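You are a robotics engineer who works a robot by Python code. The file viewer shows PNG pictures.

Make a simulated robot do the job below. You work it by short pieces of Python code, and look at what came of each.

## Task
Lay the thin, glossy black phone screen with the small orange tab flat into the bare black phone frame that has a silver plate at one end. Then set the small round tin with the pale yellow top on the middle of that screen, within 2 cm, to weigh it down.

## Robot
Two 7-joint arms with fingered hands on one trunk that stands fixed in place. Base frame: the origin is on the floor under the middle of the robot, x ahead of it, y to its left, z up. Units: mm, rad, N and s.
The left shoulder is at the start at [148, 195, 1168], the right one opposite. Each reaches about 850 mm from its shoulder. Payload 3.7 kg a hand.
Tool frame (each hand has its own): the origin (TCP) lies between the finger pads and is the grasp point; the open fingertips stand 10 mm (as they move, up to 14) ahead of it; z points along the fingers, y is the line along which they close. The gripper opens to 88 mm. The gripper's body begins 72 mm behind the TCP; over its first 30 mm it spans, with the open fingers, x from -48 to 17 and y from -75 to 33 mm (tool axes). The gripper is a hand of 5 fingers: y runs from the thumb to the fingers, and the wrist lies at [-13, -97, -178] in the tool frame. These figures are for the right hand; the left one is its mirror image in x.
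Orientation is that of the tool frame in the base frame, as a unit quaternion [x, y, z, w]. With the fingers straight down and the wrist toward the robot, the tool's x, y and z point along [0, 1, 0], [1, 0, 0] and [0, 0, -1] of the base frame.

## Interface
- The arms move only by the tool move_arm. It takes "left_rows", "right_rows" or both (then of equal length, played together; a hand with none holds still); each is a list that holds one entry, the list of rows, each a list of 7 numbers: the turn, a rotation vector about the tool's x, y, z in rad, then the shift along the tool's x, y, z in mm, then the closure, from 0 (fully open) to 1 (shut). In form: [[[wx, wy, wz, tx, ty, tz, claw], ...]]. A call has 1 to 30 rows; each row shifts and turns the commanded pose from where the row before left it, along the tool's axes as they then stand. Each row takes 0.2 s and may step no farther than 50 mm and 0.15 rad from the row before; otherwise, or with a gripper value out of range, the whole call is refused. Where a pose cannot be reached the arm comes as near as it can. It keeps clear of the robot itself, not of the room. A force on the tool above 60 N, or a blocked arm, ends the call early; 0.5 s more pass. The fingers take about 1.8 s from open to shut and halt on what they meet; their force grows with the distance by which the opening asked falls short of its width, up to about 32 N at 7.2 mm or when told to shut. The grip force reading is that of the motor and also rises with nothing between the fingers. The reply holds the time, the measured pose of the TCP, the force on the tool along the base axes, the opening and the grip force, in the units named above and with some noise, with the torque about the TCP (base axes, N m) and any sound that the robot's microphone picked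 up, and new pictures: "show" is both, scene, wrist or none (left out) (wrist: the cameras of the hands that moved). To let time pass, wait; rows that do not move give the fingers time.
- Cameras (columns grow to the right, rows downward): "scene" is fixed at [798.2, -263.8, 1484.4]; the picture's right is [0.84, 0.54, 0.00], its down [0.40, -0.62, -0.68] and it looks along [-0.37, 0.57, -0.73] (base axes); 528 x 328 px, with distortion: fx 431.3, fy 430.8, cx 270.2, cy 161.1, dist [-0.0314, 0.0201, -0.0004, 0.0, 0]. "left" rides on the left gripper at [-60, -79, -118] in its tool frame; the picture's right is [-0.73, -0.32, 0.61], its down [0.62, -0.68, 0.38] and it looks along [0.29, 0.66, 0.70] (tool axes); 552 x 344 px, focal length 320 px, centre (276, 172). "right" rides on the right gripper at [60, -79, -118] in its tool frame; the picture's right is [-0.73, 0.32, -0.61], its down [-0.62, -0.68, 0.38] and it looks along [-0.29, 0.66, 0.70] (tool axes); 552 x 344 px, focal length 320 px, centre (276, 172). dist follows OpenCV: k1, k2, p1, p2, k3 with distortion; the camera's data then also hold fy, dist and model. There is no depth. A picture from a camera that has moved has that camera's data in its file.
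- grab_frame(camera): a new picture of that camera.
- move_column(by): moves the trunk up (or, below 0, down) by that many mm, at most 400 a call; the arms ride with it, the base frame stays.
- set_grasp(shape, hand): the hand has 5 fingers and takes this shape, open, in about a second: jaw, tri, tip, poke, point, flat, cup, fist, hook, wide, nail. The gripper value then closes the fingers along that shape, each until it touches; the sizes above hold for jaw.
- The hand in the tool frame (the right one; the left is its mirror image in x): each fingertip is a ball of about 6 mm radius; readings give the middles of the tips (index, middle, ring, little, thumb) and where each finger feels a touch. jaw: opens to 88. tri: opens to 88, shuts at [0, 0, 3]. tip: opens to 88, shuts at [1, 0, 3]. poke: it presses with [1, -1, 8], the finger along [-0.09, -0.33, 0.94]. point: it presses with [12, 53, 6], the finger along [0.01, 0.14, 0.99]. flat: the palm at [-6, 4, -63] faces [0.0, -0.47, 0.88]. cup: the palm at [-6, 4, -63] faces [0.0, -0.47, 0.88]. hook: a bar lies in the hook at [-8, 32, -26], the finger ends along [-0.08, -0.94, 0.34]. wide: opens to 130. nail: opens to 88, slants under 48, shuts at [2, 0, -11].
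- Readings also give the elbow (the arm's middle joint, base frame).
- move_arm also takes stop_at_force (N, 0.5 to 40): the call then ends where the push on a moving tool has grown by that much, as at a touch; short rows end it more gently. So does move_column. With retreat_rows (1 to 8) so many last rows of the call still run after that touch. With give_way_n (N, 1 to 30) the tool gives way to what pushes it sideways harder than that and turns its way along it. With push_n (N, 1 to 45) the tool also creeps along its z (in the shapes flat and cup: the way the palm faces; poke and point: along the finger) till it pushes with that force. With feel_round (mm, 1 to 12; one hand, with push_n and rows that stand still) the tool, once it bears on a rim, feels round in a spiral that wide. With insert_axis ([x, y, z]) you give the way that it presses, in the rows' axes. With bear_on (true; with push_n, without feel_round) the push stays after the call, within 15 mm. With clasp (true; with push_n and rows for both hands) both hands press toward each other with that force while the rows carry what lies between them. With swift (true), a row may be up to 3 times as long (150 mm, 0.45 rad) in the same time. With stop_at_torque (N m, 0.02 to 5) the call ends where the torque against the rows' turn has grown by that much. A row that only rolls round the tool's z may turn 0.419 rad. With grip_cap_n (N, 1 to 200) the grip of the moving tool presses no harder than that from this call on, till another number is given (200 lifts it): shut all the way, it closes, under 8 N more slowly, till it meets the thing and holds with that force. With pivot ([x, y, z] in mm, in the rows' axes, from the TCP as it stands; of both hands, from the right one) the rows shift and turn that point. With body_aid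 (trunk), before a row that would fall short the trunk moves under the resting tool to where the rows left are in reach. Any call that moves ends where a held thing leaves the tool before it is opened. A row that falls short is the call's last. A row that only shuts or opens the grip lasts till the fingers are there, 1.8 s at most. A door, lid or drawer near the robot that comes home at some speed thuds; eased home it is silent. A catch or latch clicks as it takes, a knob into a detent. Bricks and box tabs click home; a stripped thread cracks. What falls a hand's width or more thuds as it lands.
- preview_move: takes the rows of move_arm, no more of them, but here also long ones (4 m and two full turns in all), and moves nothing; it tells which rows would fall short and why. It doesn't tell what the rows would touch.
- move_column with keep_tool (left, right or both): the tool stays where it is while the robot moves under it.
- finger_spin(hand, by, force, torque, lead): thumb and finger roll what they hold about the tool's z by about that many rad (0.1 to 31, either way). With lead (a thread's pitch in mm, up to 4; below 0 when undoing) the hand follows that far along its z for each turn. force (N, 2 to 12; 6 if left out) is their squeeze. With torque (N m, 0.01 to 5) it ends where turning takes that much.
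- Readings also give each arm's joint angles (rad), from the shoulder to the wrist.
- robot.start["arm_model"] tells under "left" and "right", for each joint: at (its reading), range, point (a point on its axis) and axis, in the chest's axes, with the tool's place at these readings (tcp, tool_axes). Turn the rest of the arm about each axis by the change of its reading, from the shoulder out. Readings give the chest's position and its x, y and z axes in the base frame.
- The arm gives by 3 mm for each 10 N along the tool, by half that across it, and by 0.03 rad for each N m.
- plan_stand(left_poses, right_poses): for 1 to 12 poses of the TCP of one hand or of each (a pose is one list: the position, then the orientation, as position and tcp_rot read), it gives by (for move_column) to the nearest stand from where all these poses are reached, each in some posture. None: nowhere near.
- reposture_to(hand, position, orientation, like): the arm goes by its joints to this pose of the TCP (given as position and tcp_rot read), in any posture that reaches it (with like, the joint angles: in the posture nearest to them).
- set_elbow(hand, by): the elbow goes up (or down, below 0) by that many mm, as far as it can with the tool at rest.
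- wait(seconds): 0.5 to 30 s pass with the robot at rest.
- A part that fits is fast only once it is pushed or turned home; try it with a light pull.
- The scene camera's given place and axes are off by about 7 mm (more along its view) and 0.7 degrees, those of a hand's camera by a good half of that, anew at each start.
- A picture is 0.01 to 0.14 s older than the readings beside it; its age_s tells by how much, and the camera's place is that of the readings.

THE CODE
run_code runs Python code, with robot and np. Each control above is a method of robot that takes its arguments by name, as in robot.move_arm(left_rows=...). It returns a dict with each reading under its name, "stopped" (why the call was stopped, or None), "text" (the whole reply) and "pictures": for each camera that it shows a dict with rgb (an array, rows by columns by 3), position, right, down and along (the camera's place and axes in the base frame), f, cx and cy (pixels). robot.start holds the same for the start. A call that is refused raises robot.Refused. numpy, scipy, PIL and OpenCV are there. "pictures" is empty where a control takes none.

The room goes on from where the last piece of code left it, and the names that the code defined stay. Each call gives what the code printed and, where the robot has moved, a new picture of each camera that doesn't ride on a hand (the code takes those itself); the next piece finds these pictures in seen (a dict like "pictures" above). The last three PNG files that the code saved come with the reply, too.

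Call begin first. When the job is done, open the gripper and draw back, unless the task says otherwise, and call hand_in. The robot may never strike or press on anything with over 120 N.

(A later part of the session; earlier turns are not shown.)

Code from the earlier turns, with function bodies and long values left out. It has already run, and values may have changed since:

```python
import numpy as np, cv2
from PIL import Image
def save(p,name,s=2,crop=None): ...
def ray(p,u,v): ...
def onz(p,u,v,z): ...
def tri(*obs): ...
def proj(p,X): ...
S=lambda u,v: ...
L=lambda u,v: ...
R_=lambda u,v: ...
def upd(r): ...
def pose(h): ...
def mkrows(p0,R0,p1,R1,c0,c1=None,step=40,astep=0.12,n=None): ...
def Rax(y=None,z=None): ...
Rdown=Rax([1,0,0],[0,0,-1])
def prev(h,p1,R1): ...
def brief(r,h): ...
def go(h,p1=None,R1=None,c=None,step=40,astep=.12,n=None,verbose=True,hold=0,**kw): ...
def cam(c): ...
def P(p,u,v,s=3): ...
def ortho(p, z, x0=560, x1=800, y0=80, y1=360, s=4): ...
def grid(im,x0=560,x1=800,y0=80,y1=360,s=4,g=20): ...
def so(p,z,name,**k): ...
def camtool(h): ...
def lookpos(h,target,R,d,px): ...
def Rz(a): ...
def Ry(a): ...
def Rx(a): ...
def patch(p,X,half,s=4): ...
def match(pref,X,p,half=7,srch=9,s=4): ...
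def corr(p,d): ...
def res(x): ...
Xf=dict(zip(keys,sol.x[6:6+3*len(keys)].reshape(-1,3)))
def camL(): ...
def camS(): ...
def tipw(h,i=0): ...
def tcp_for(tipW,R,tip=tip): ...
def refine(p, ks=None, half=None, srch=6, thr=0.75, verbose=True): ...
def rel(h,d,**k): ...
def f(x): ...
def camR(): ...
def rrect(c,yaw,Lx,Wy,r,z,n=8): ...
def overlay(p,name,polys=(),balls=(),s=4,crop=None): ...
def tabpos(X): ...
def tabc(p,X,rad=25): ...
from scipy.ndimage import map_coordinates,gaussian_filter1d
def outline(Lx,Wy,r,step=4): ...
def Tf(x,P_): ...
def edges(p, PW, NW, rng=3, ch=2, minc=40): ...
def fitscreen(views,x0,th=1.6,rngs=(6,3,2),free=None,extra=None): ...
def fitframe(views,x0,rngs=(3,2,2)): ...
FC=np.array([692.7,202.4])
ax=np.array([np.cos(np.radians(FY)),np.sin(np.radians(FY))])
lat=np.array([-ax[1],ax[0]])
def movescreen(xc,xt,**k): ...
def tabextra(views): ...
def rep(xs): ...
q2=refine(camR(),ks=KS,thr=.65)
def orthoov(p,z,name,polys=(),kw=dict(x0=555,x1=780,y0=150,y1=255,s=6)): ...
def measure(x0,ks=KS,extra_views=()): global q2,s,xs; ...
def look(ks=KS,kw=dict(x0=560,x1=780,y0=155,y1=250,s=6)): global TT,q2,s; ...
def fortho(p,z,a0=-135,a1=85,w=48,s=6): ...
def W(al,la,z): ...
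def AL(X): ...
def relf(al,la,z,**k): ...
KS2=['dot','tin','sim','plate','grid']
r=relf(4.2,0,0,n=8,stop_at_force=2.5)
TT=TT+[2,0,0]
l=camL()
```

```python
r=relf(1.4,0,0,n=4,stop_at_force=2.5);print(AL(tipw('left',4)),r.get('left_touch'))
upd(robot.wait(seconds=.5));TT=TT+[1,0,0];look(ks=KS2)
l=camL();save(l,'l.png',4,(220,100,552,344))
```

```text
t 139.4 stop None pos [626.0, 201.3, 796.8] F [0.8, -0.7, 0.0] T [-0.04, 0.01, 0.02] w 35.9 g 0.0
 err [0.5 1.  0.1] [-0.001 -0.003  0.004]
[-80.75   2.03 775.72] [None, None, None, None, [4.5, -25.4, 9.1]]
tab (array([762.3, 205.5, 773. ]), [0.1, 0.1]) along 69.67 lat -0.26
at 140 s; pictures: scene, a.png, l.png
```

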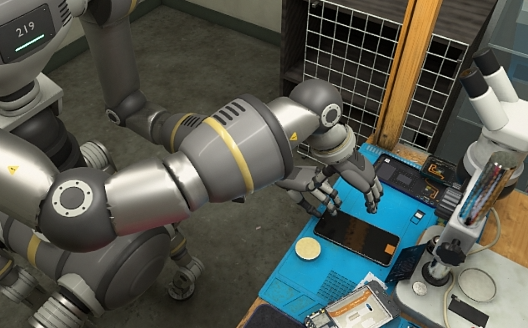

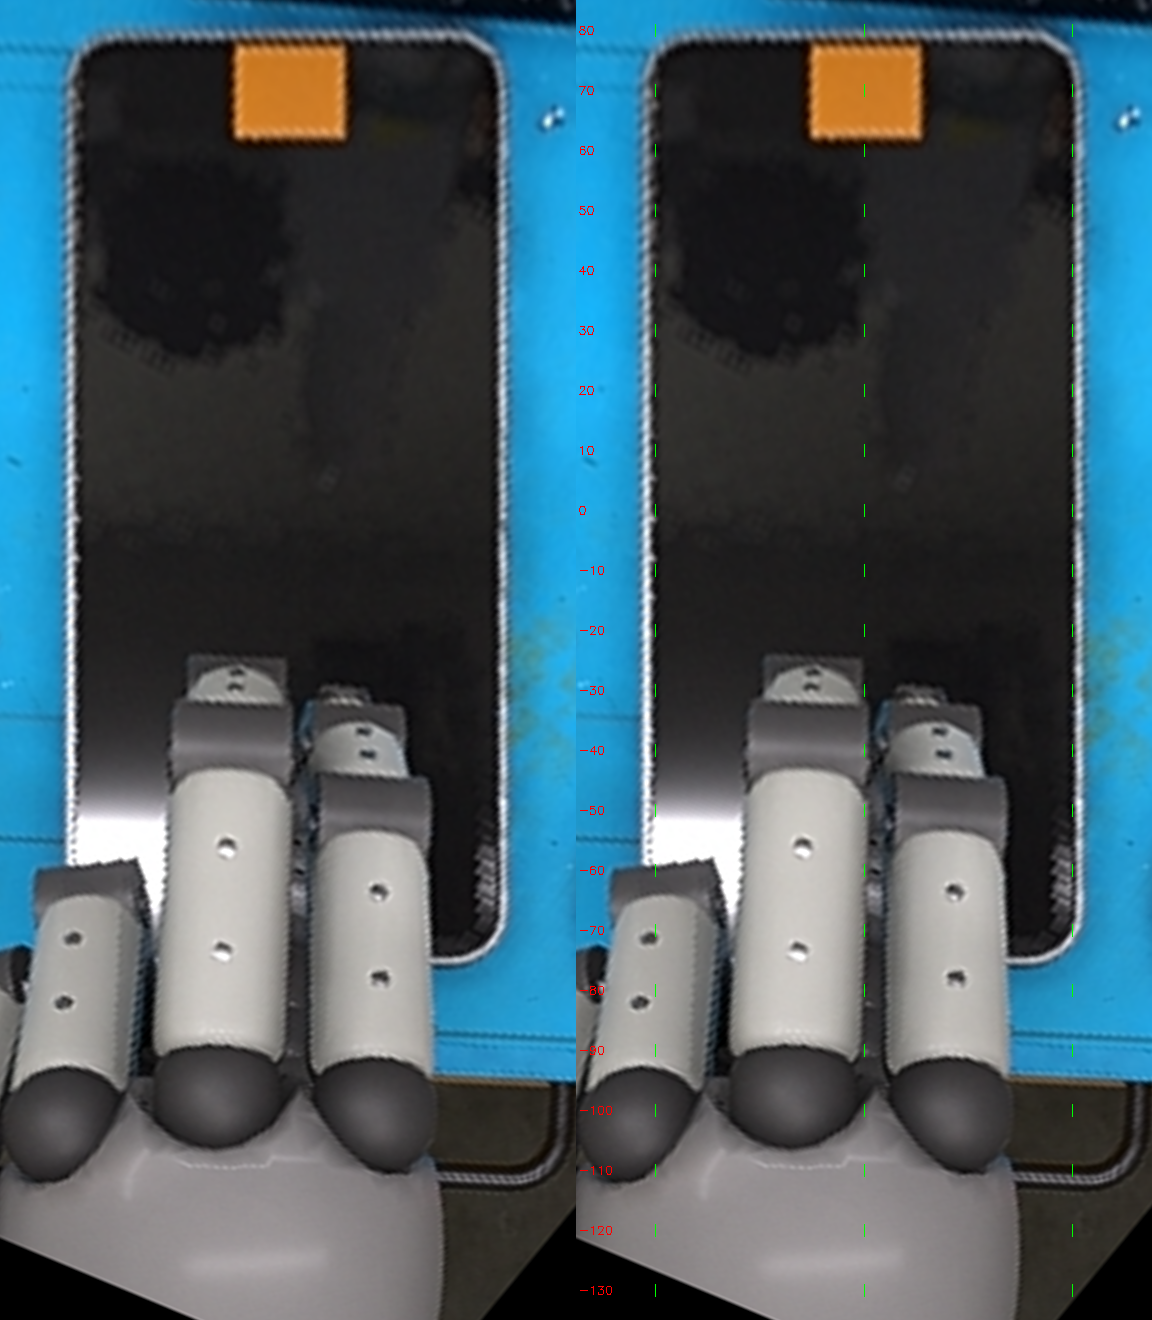

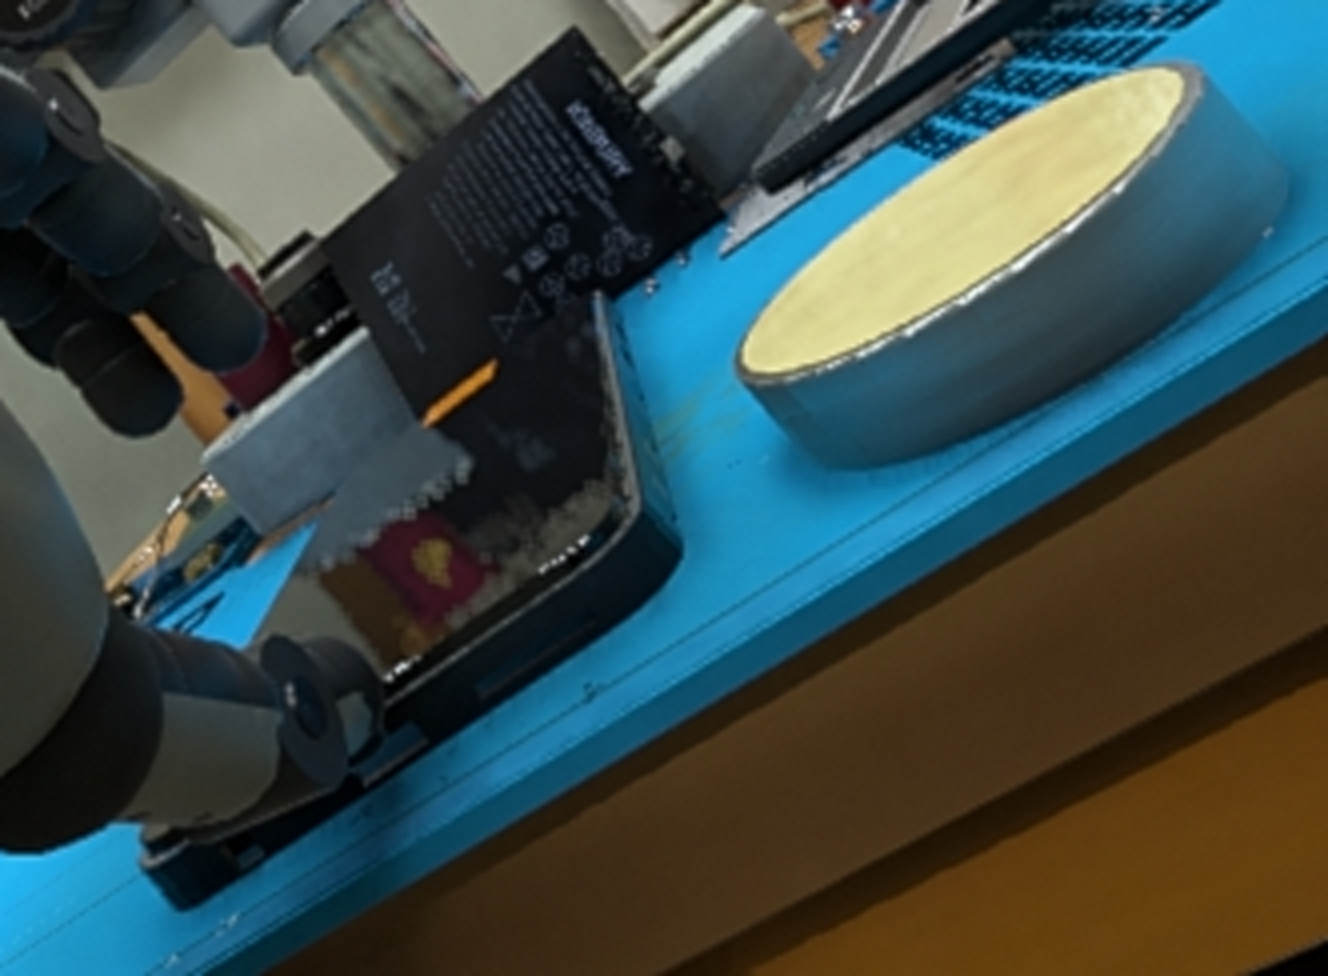

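```python
relf(-12,0,0,n=3,verbose=False)
upd(robot.wait(seconds=.5))
lA=camL()
relf(-10,35,6,n=4,verbose=False);upd(robot.wait(seconds=.5))
lB=camL()
relf(-70,30,10,n=4);upd(robot.wait(seconds=.5))
look(ks=KS2+['md'])
Image.fromarray(fortho(q2,773,a0=-90,a1=90,s=7)).save('a.png')
save(lA,'l.png',6,(230,150,420,344));save(lB,'l2.png',6,(260,130,450,320))
```

```text
t 144.4 stop None pos [530.4, 262.0, 813.1] F [-0.3, 0.6, -0.5] T [0.03, 0.03, 0.0] w 35.9 g 0.1
 err [-0.   1.2  0.4] [ 0.    -0.004  0.005]
tab (array([762.3, 205.6, 773. ]), [0.1, 0.1]) along 69.67 lat -0.16
at 145 s; pictures: scene, a.png, l.png, l2.png
```

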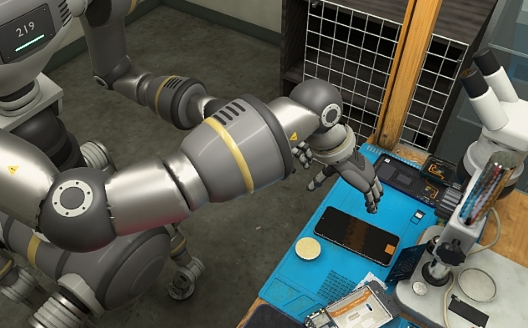

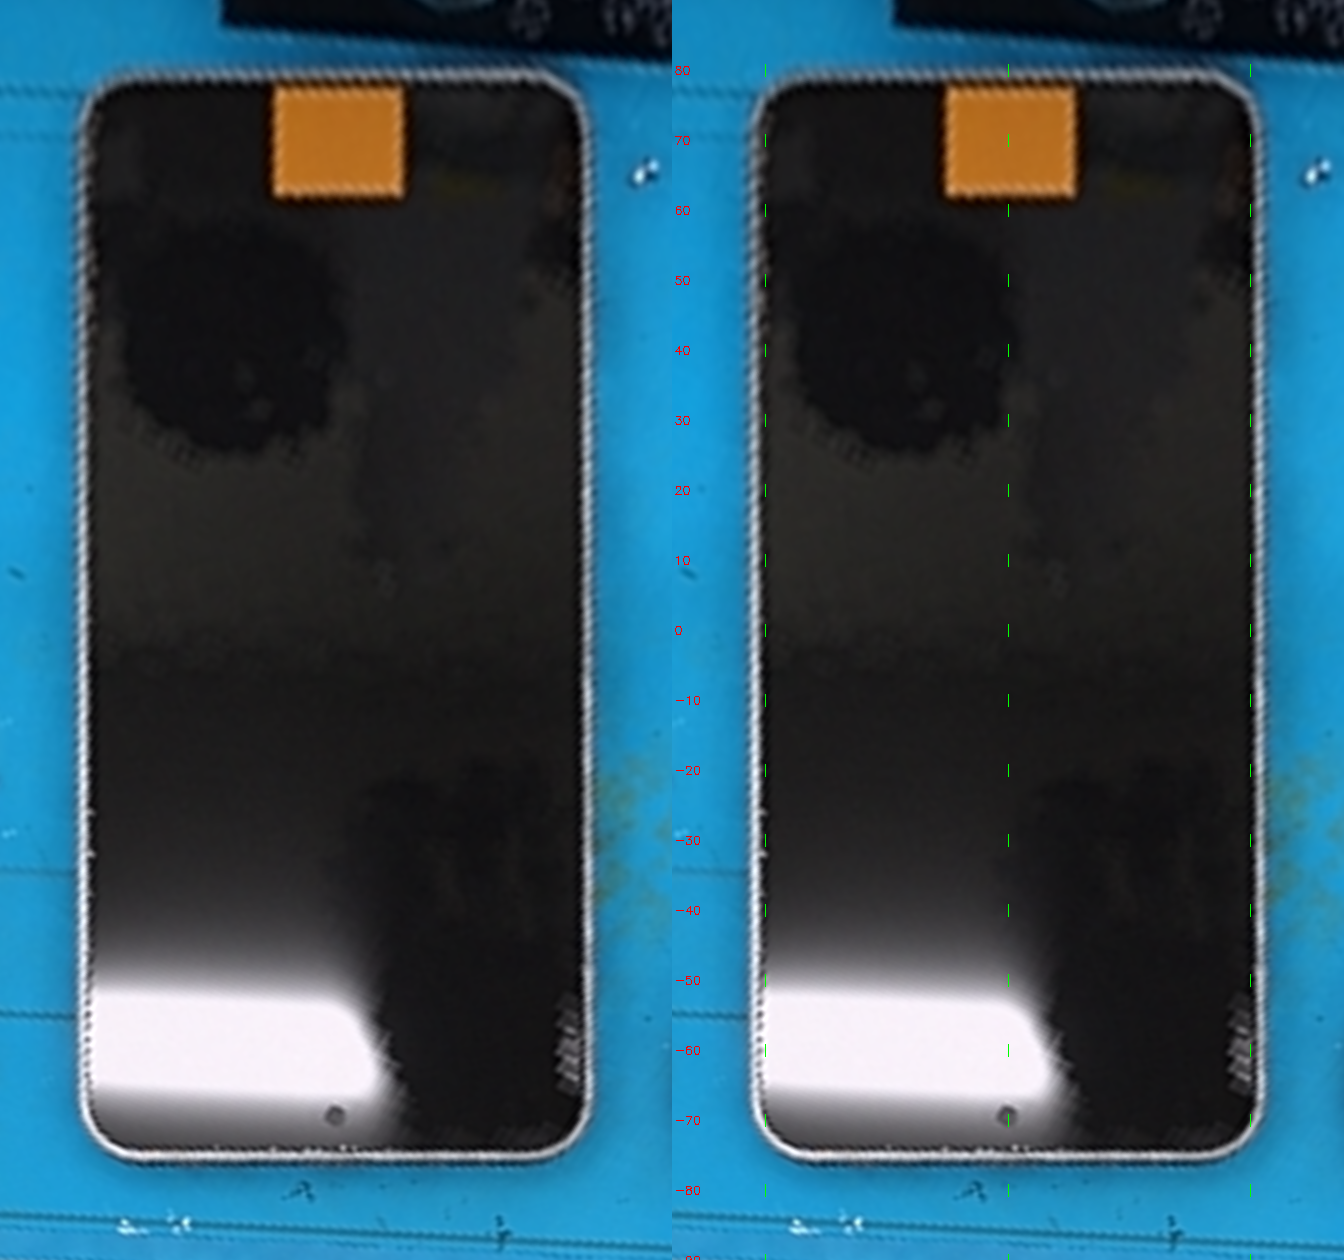

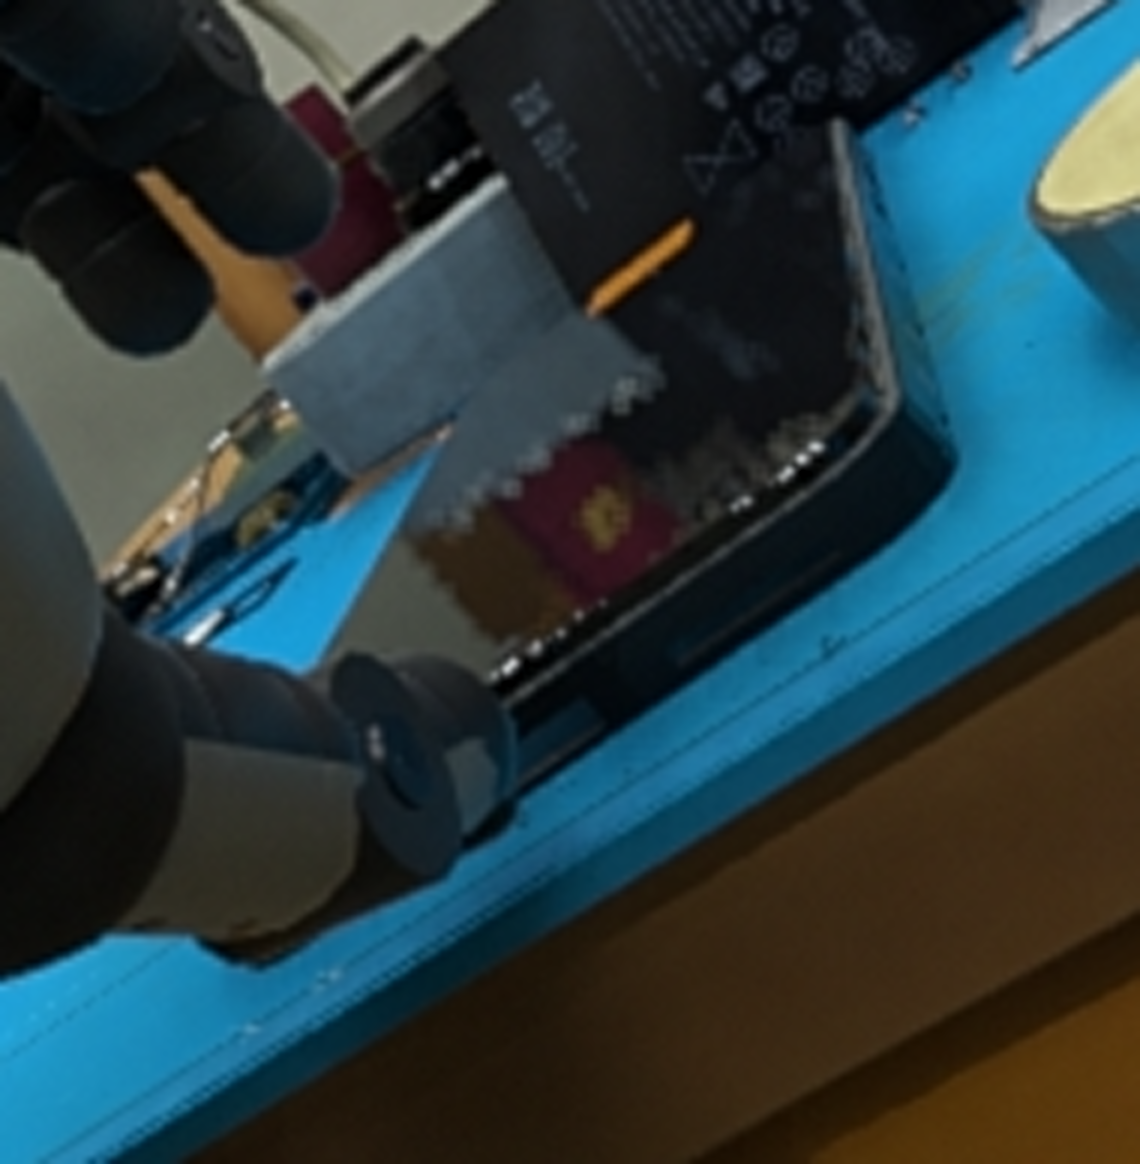

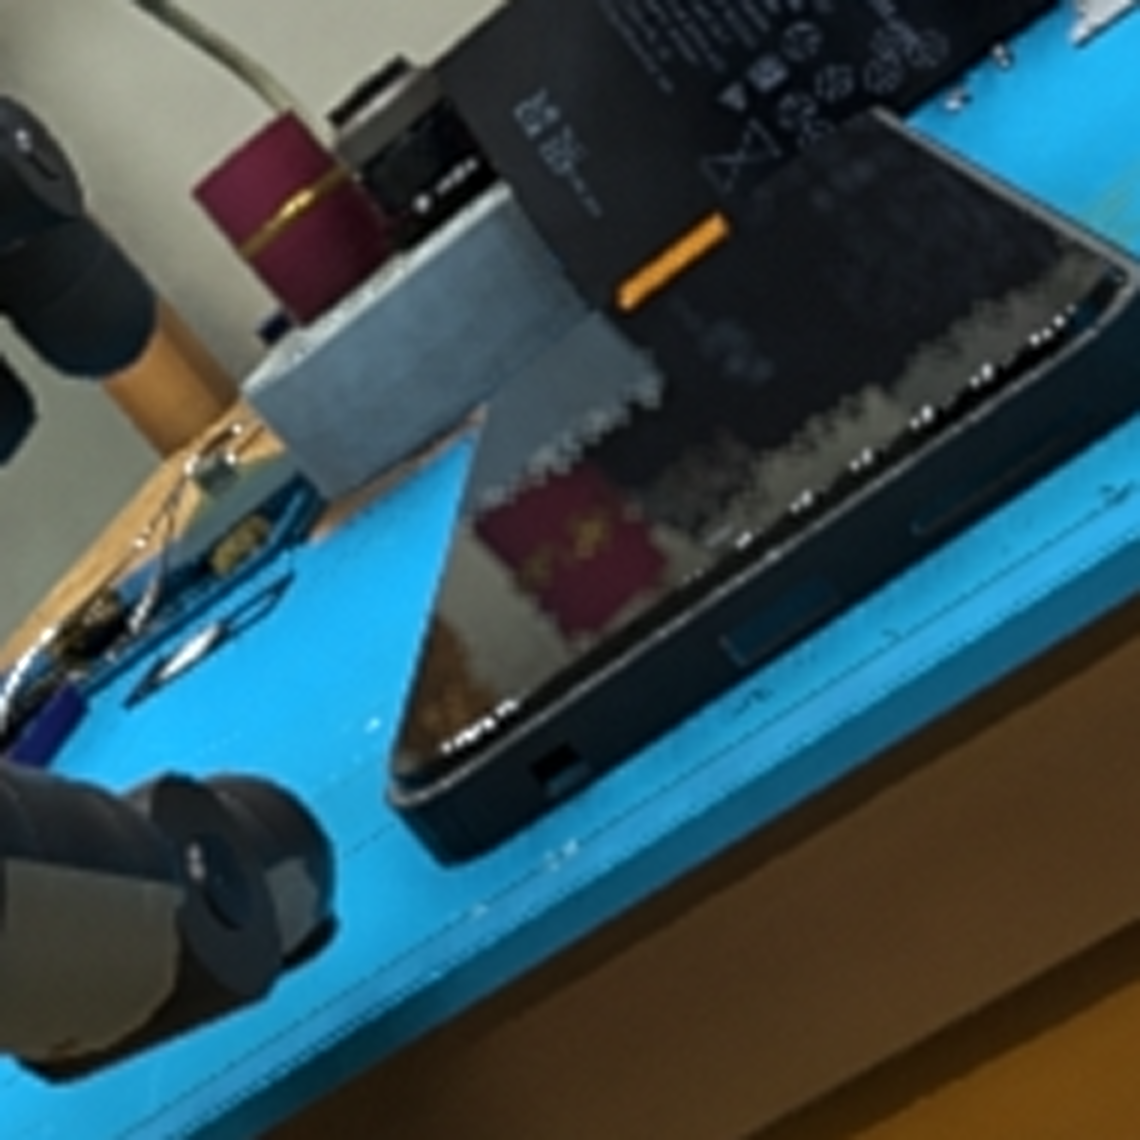

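```python
qref=q2
relf(78,-65,-18,n=6,verbose=False)   # 14 mm behind the last push pose, 2 lower
relf(4,0,1.7,n=3,verbose=False)
r=relf(8.5,0,0,n=6,stop_at_force=2.5);print(AL(tipw('left',4)),r.get('left_touch'))
upd(robot.wait(seconds=.5));look(ks=KS2)
l=camL();save(l,'l.png',6,(230,150,420,344))
```

```text
t 148.8 stop None pos [624.0, 202.0, 794.8] F [0.3, 0.9, -0.8] T [0.0, 0.0, 0.01] w 35.9 g 0.0
 err [ 0.   1.8 -1.6] [ 0.002 -0.003  0.006]
[-82.71   2.86 773.72] None
tab (array([762.3, 205.5, 773. ]), [0.1, 0.1]) along 69.67 lat -0.26
at 149 s; pictures: scene, a.png, l.png
```

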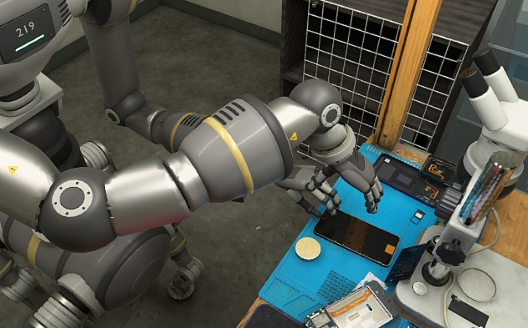

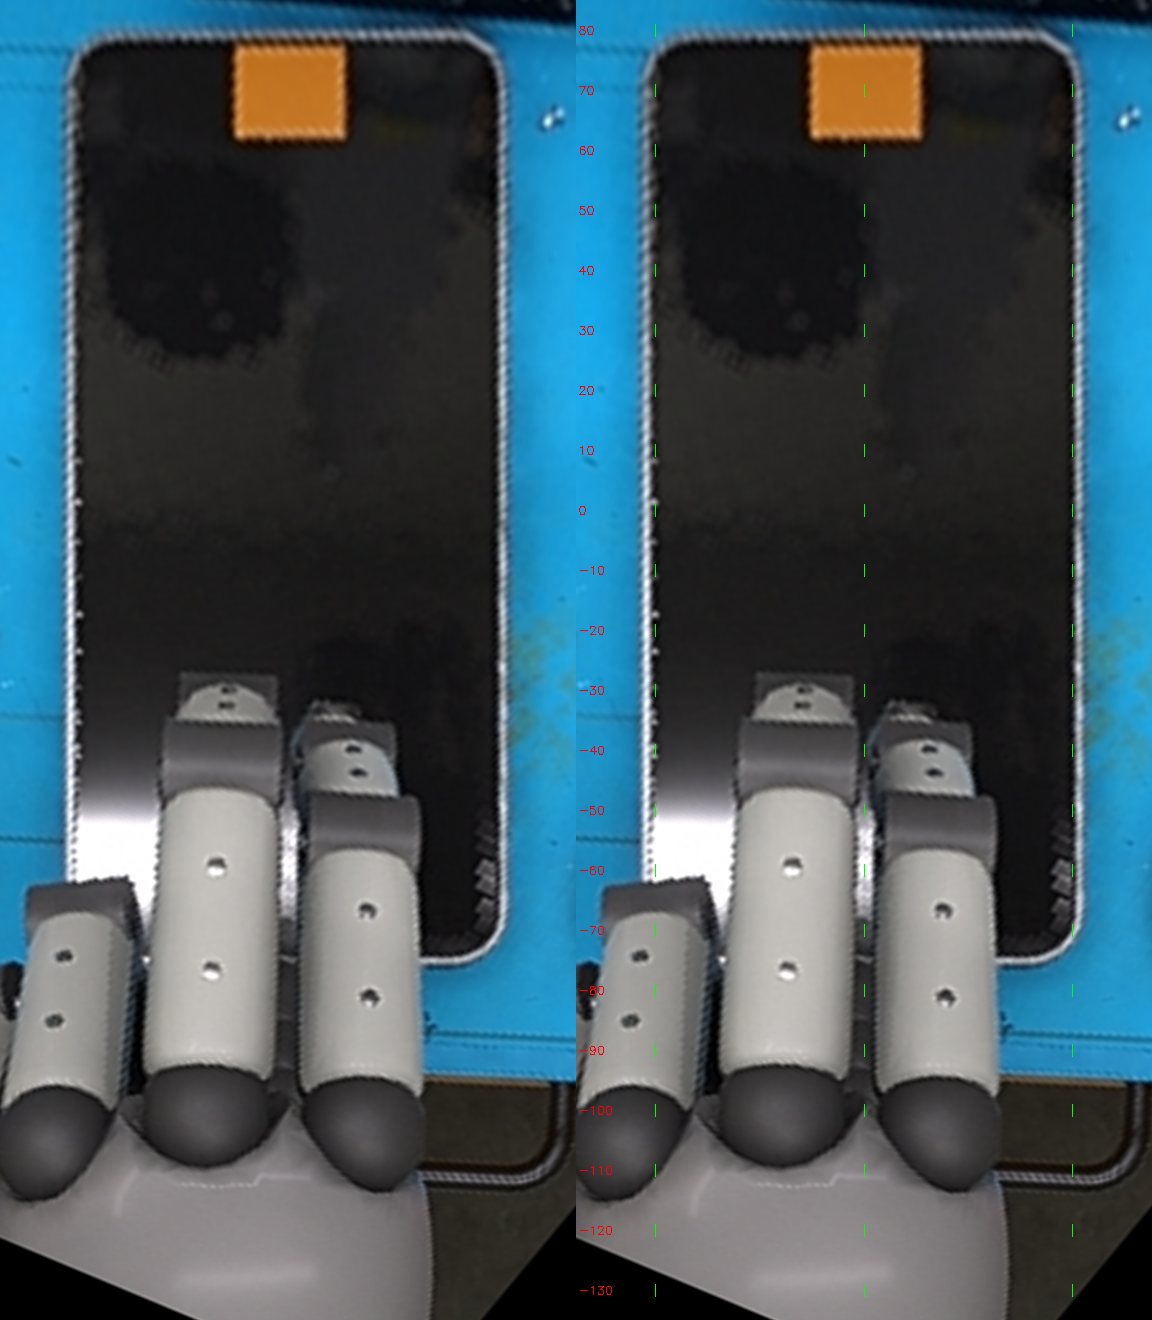

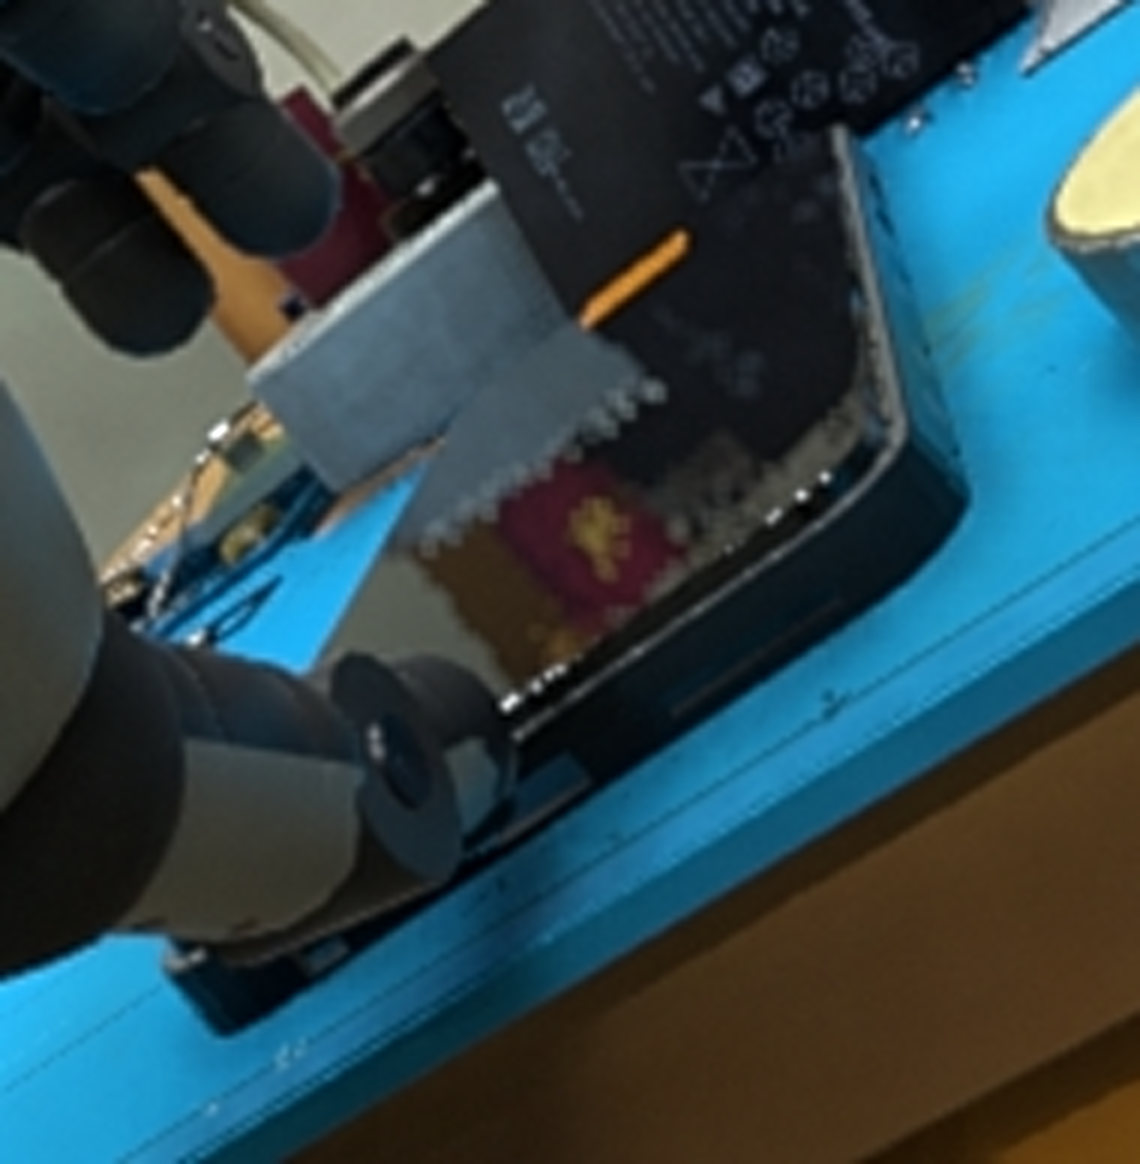

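```python
def prof(p,z,als,las):
    A,B=np.meshgrid(als,las,indexing='ij');XY=FC+A[...,None]*ax+B[...,None]*lat
    uv=proj(p,np.c_[XY.reshape(-1,2),np.full(A.size,z)])
    return np.stack([map_coordinates(p['rgb'][...,c].astype(float),uv[:,::-1].T,order=1).reshape(A.shape) for c in range(3)],-1)
def cross(t,v,frac=.5):
    v0,v1=v[:5].mean(),v[-5:].mean();th=v0+(v1-v0)*frac;s_=np.sign(v1-v0)
    i=np.argmax(s_*(v-th)>0);return t[i-1]+(t[i]-t[i-1])*(th-v[i-1])/(v[i]-v[i-1])
def track(p=None):
    if p is None:
        p=dict(qref);p['rgb']=cam('right')['rgb']
    t=np.arange(56,70,.1);tab=cross(t,prof(p,773,t,np.arange(-6,6,.5))[...,0].mean(1))
    t=np.arange(76,84,.05);v=prof(p,773,t,np.arange(20,28,.3)).mean(1);fr=cross(t,v[:,2]-v[:,0])
    t=np.arange(-56,-42,.1);v=prof(p,773,t,np.arange(24,31,.5)).mean((1,2));band=cross(t,v,.3)
    t=np.arange(-14,-5,.1);v=prof(p,773,np.arange(64,74,.5),t)[...,0].mean(0);tl=cross(t,v)
    t=np.arange(-88,-78,.1)
    print('tab near edge %.2f frame far %.2f diff %.2f band %.2f tab right edge %.2f'%(tab,fr,fr-tab,band,tl))
    return p
track(qref);track()
relf(0,-.4,.5,n=1,verbose=False)
for i in range(4):
    r=relf(.7,0,0,n=2,stop_at_force=2.5,verbose=False);r=upd(robot.wait(seconds=.5));print(AL(tipw('left',4)),r.get('left_touch'),r['left_ft_force'])
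    p=track()
Image.fromarray(fortho(p,773,a0=-90,a1=90,s=7)).save('a.png')
l=camL();save(l,'l.png',6,(230,150,420,344))
```

```text
tab near edge 61.98 frame far 80.13 diff 18.15 band -50.88 tab right edge -9.65
tab near edge 61.96 frame far 80.09 diff 18.13 band -50.46 tab right edge -9.58
[-80.83   2.37 775.62] None [-0.1, 0.3, 0.4]
tab near edge 61.95 frame far 80.14 diff 18.18 band -50.81 tab right edge -9.60
[-80.83   2.37 775.52] None [-0.8, 0.1, -0.5]
tab near edge 61.96 frame far 80.07 diff 18.11 band -50.77 tab right edge -9.58
[-79.2    3.16 775.53] [None, None, None, None, [5.2, -25.9, 8.6]] [-1.0, -0.3, -0.5]
tab near edge 62.92 frame far 80.76 diff 17.84 band -48.25 tab right edge -9.54
[-78.08   3.86 774.36] [None, None, None, None, [4.5, -26.0, 9.3]] [-1.3, -0.1, 0.0]
tab near edge 63.63 frame far 81.50 diff 17.87 band -48.10 tab right edge -9.57
at 154 s; pictures: scene, a.png, l.png
```

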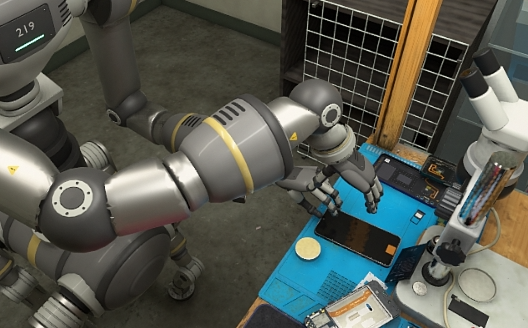

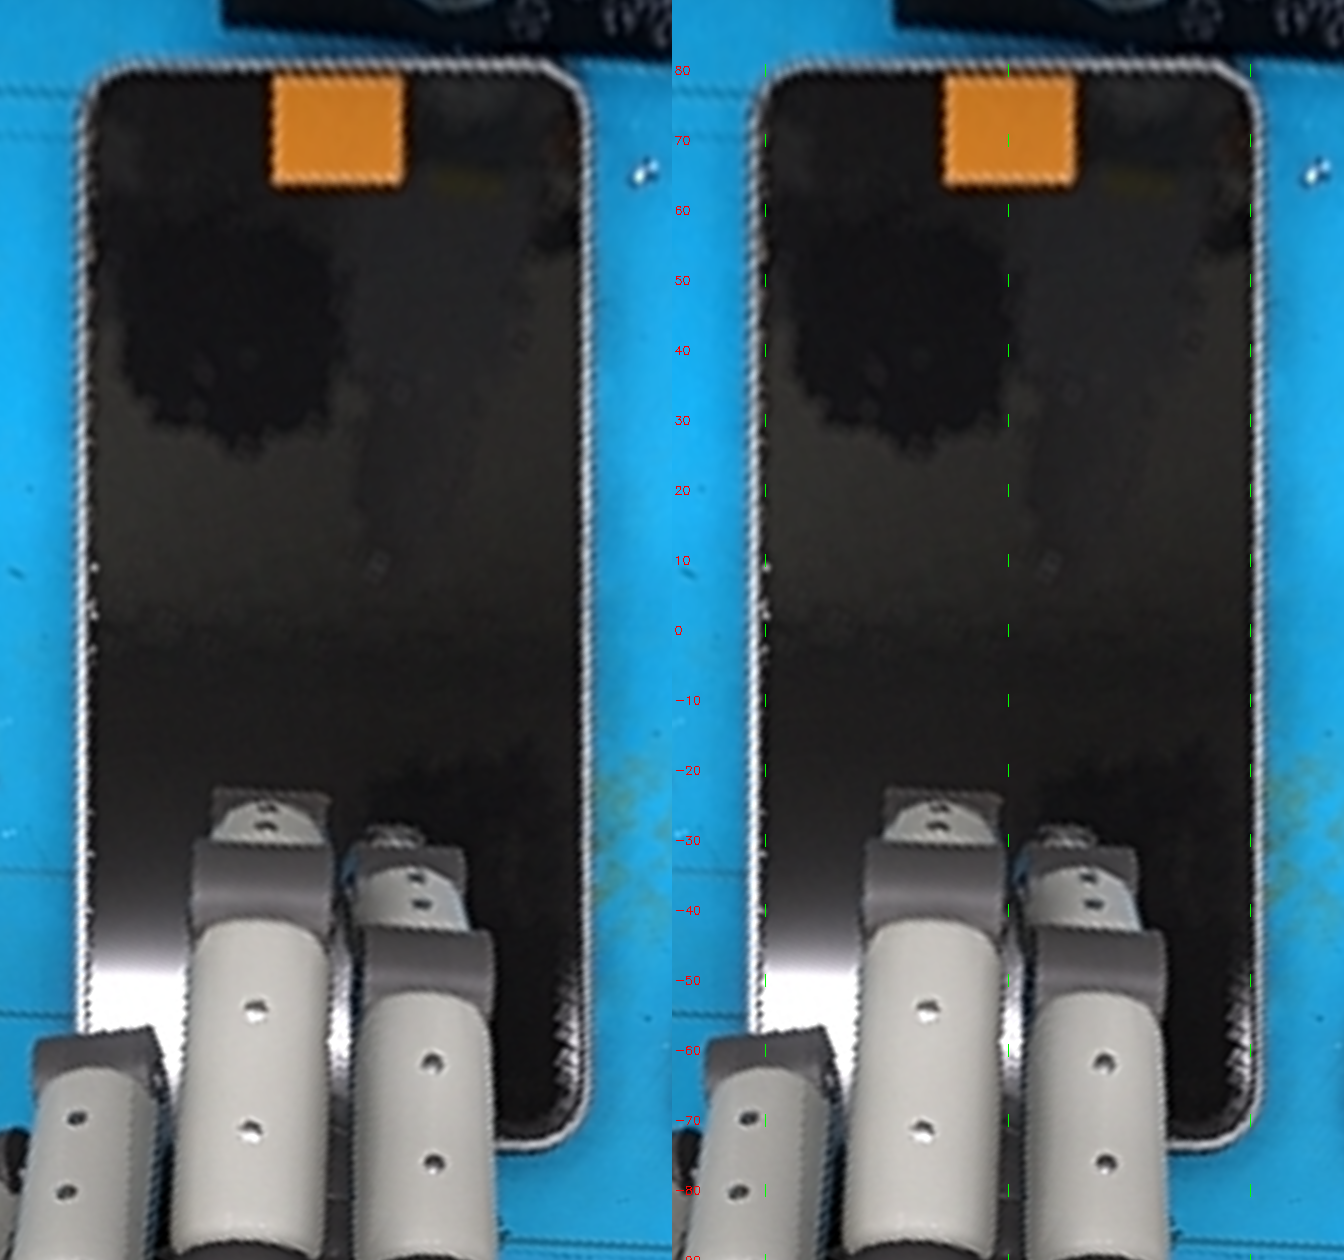

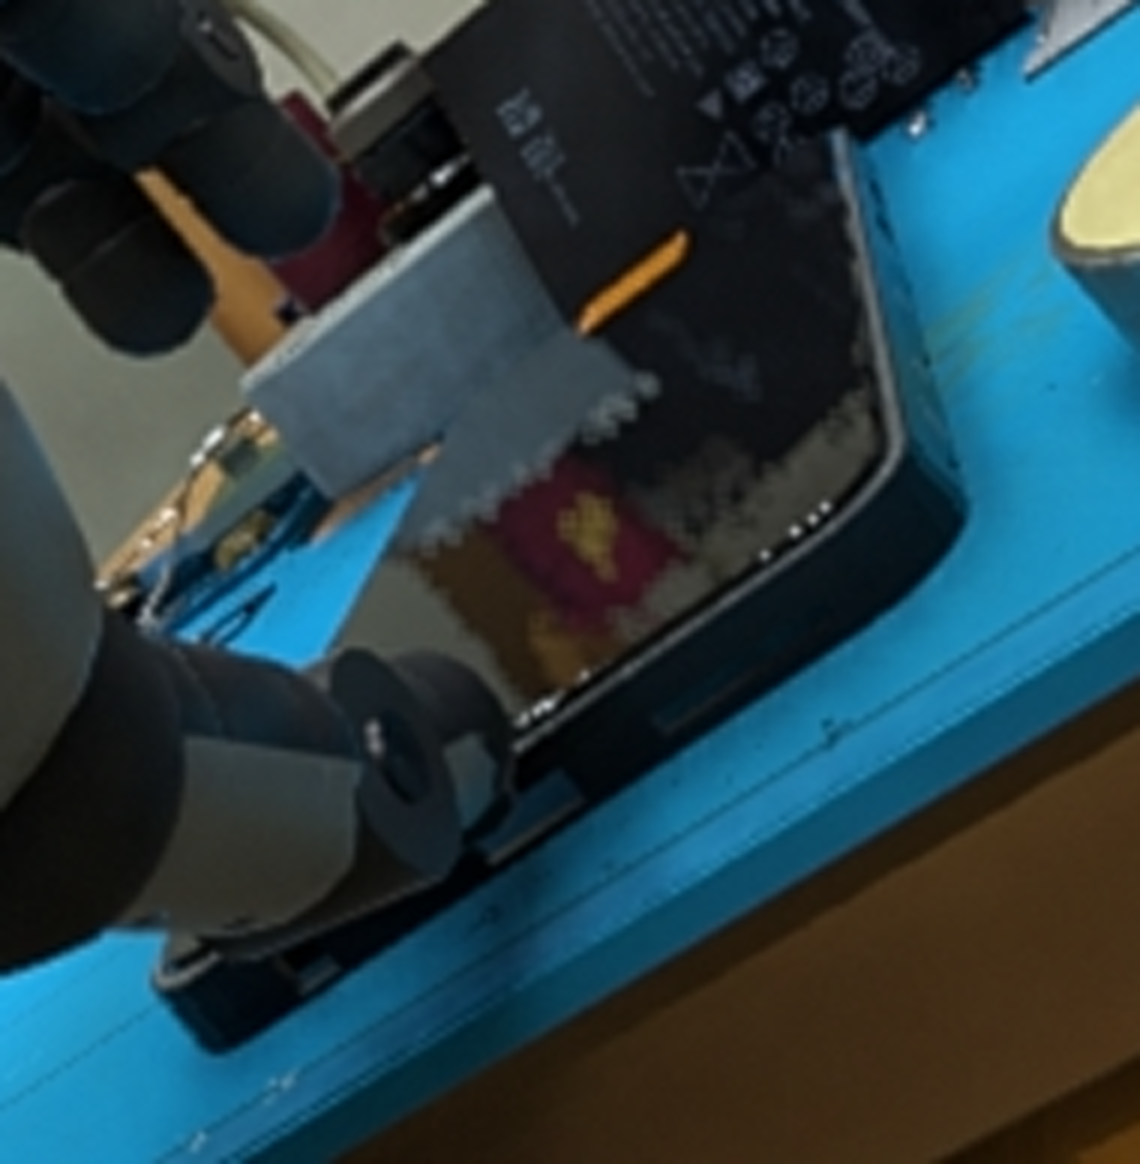

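```python
relf(-12,0,0,n=3,verbose=False)
upd(robot.wait(seconds=.5))
relf(-10,42,6,n=4,verbose=False);upd(robot.wait(seconds=.5))
lB=camL()
relf(-70,25,10,n=4);upd(robot.wait(seconds=.5))
p=track()
look(ks=KS2+['md'])
Image.fromarray(fortho(q2,773,a0=-90,a1=90,s=7)).save('a.png')
save(lB,'l2.png',6,(280,120,490,320))
```

```text
t 158.9 stop None pos [532.8, 264.0, 811.2] F [0.1, 0.4, 0.0] T [0.02, -0.02, 0.01] w 35.9 g 0.1
 err [ 1.1  1.6 -1.7] [-0.002 -0.002  0.006]
tab near edge 63.79 frame far 81.69 diff 17.90 band -48.44 tab right edge -9.63
tab (array([764.2, 205.7, 772.8]), [0.2, 0.2]) along 71.58 lat -0.15
at 159 s; pictures: scene, a.png, l2.png
```

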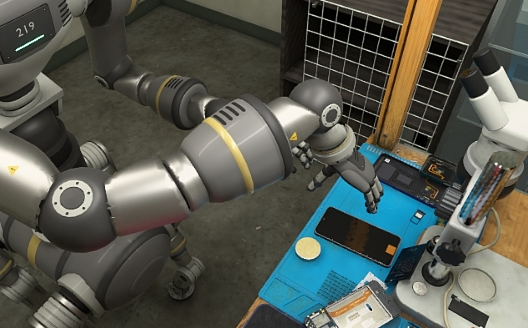

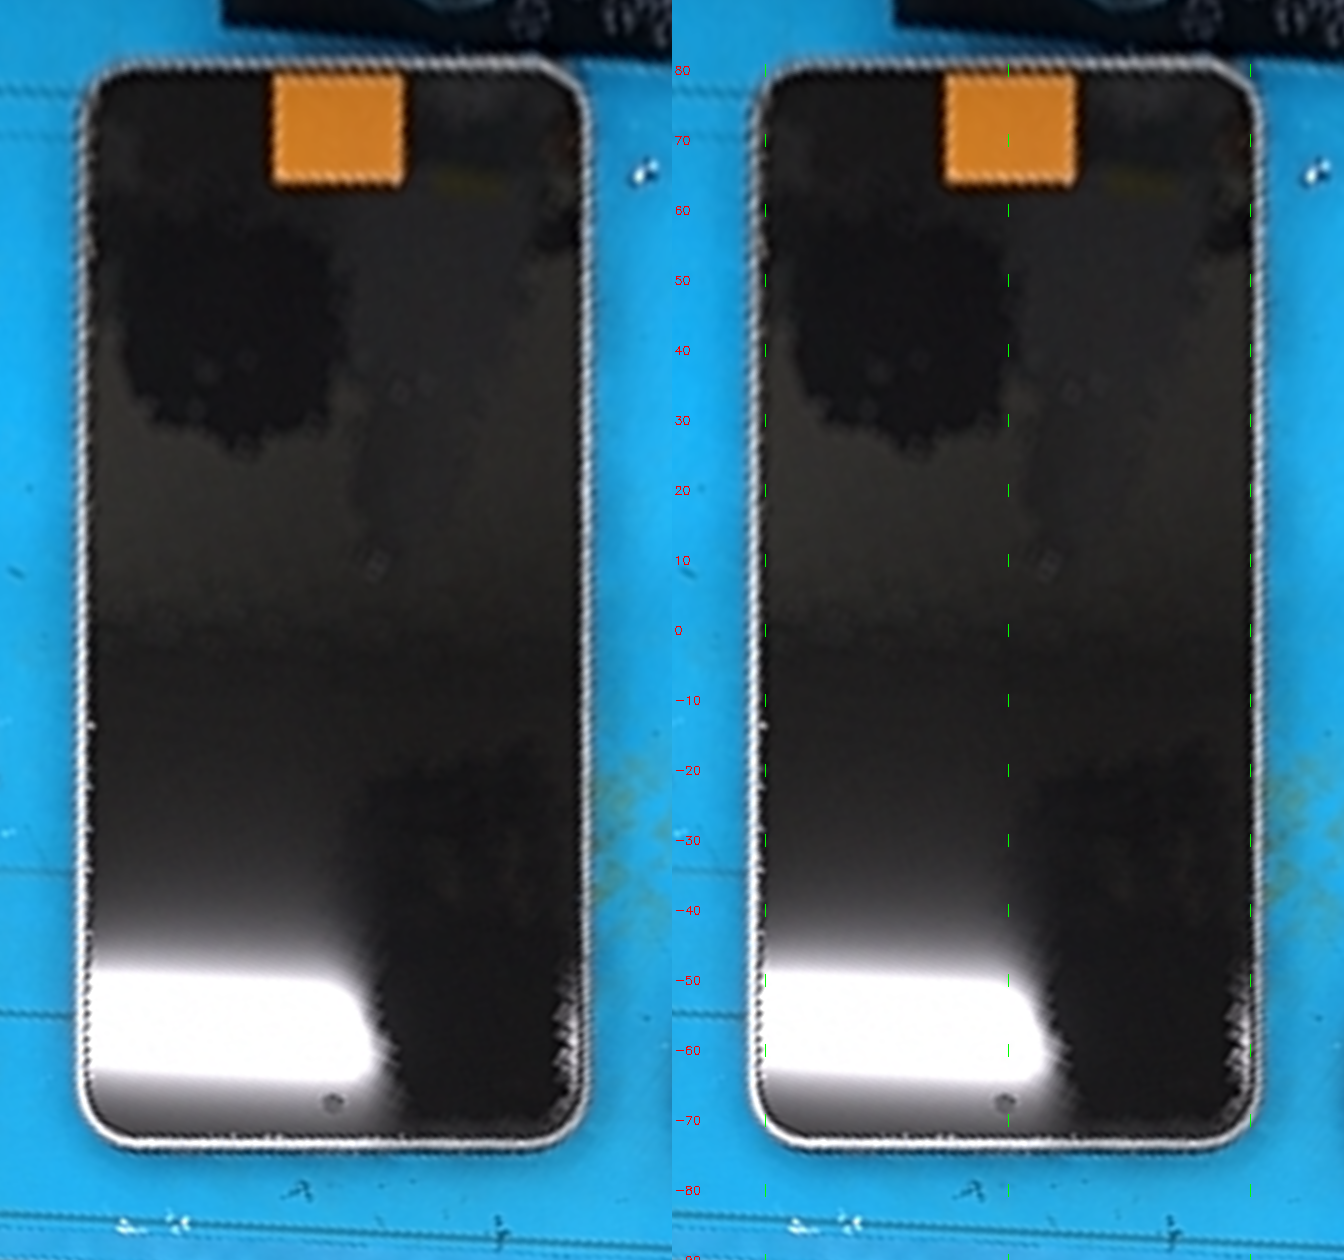

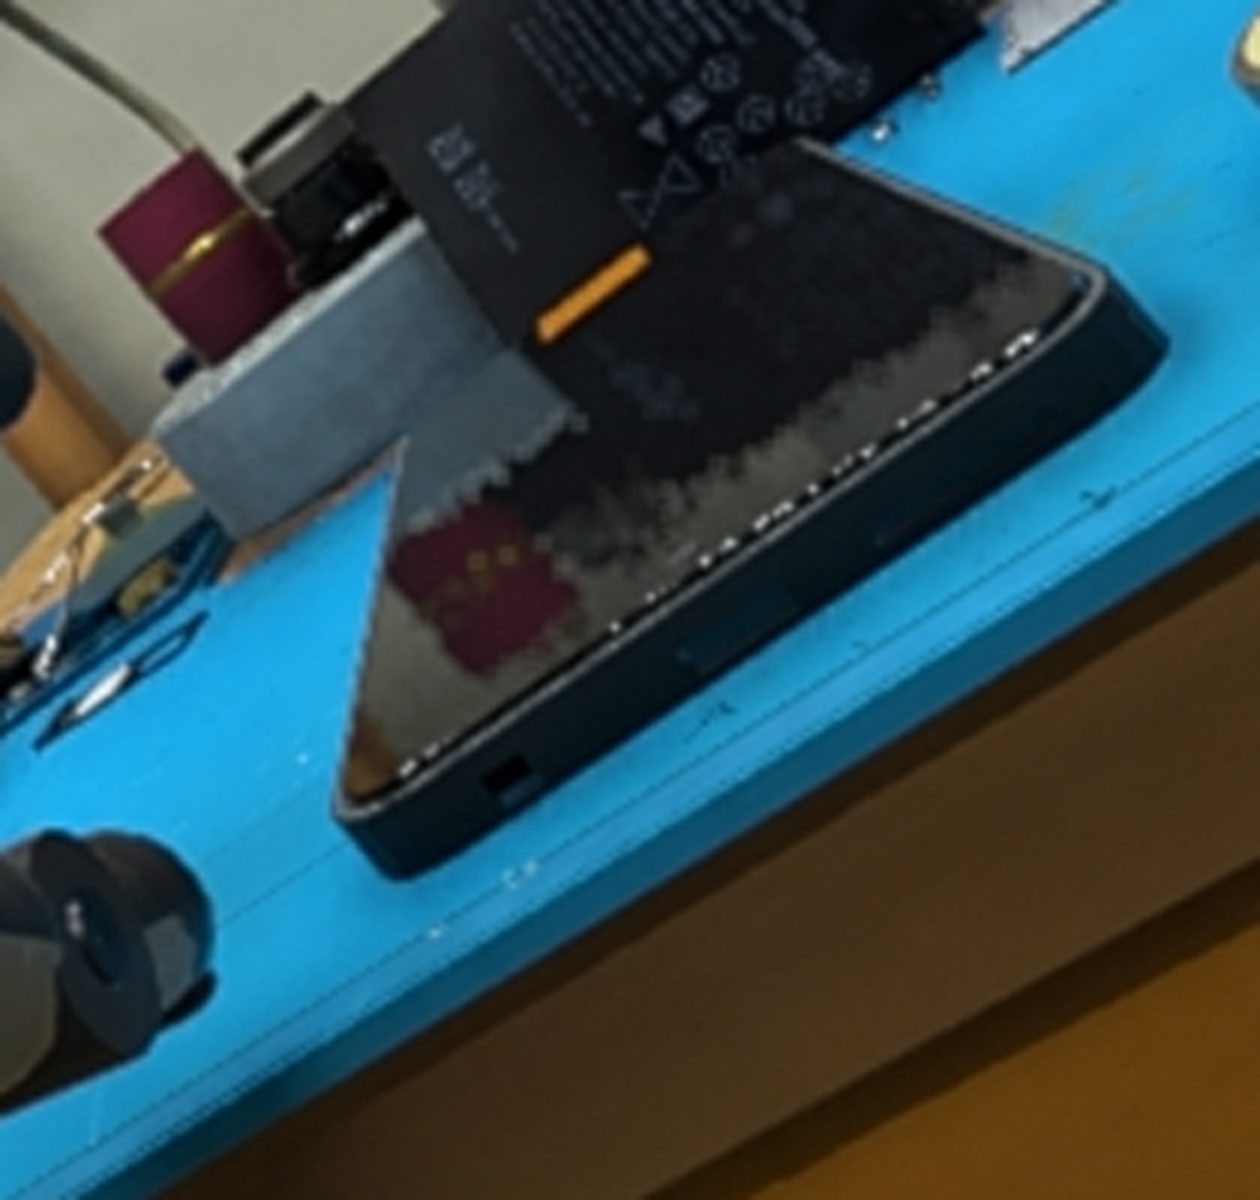

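```python
def circ(c,r,z):
    a=np.linspace(0,2*np.pi,60);return np.c_[c[0]+r*np.cos(a),c[1]+r*np.sin(a),np.full(60,z)]
go('right',[600,60,960],Rz(28)*Rdown)
go('right',[510,-100,985],Rz(40)*Rdown)
go('left',[520,240,870],Rdown,c=0)
go('left',[590,170,850],Rdown,hold=2);upd(robot.wait(seconds=.6))
l=refine(camL(),ks=KS2+['md'])
TC=Xf['tin'][:2]
overlay(l,'l.png',[circ(TC,24.5,777),circ(TC,24.5,766)],[],4,(260,80,552,344))
lB2=refine(lB,ks=['md','plate'],verbose=False)
overlay(lA,'l2.png',[circ(TC,24.5,777),circ(TC,24.5,766)],[],6,(370,90,552,240))
```

```text
t 160.6 stop None pos [600.3, 59.4, 960.0] F [0.8, 0.3, -0.7] T [-0.02, 0.0, 0.02] w 87.7 g 0.0
 err [ 0.3 -0.6  0. ] [-0.001 -0.002 -0.005]
t 162.1 stop None pos [510.5, -99.4, 983.8] F [0.4, 0.0, 0.3] T [-0.03, -0.02, 0.0] w 87.7 g 0.1
 err [ 0.5  0.6 -1.2] [-0.003 -0.001  0.002]
t 164.1 stop None pos [520.7, 239.9, 868.7] F [-0.4, 0.3, -0.3] T [-0.03, -0.02, 0.0] w 80.6 g 0.1
 err [ 0.7 -0.1 -1.3] [ 0.001 -0.001  0.008]
t 165.3 stop None pos [592.4, 171.4, 849.2] F [0.0, 0.8, 0.4] T [-0.01, -0.01, 0.03] w 88.0 g 0.1
 err [ 2.4  1.4 -0.8] [0.003 0.    0.011]
[('tin', [1.0, 0.2]), ('grid', [1.1, 0.2]), ('plate', [1.3, 0.7])]
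 dpos [-0.6  0.2 -0.5] rot [0.0014 0.0013 0.0022] res 0.3
at 166 s; pictures: scene, l.png, l2.png
```

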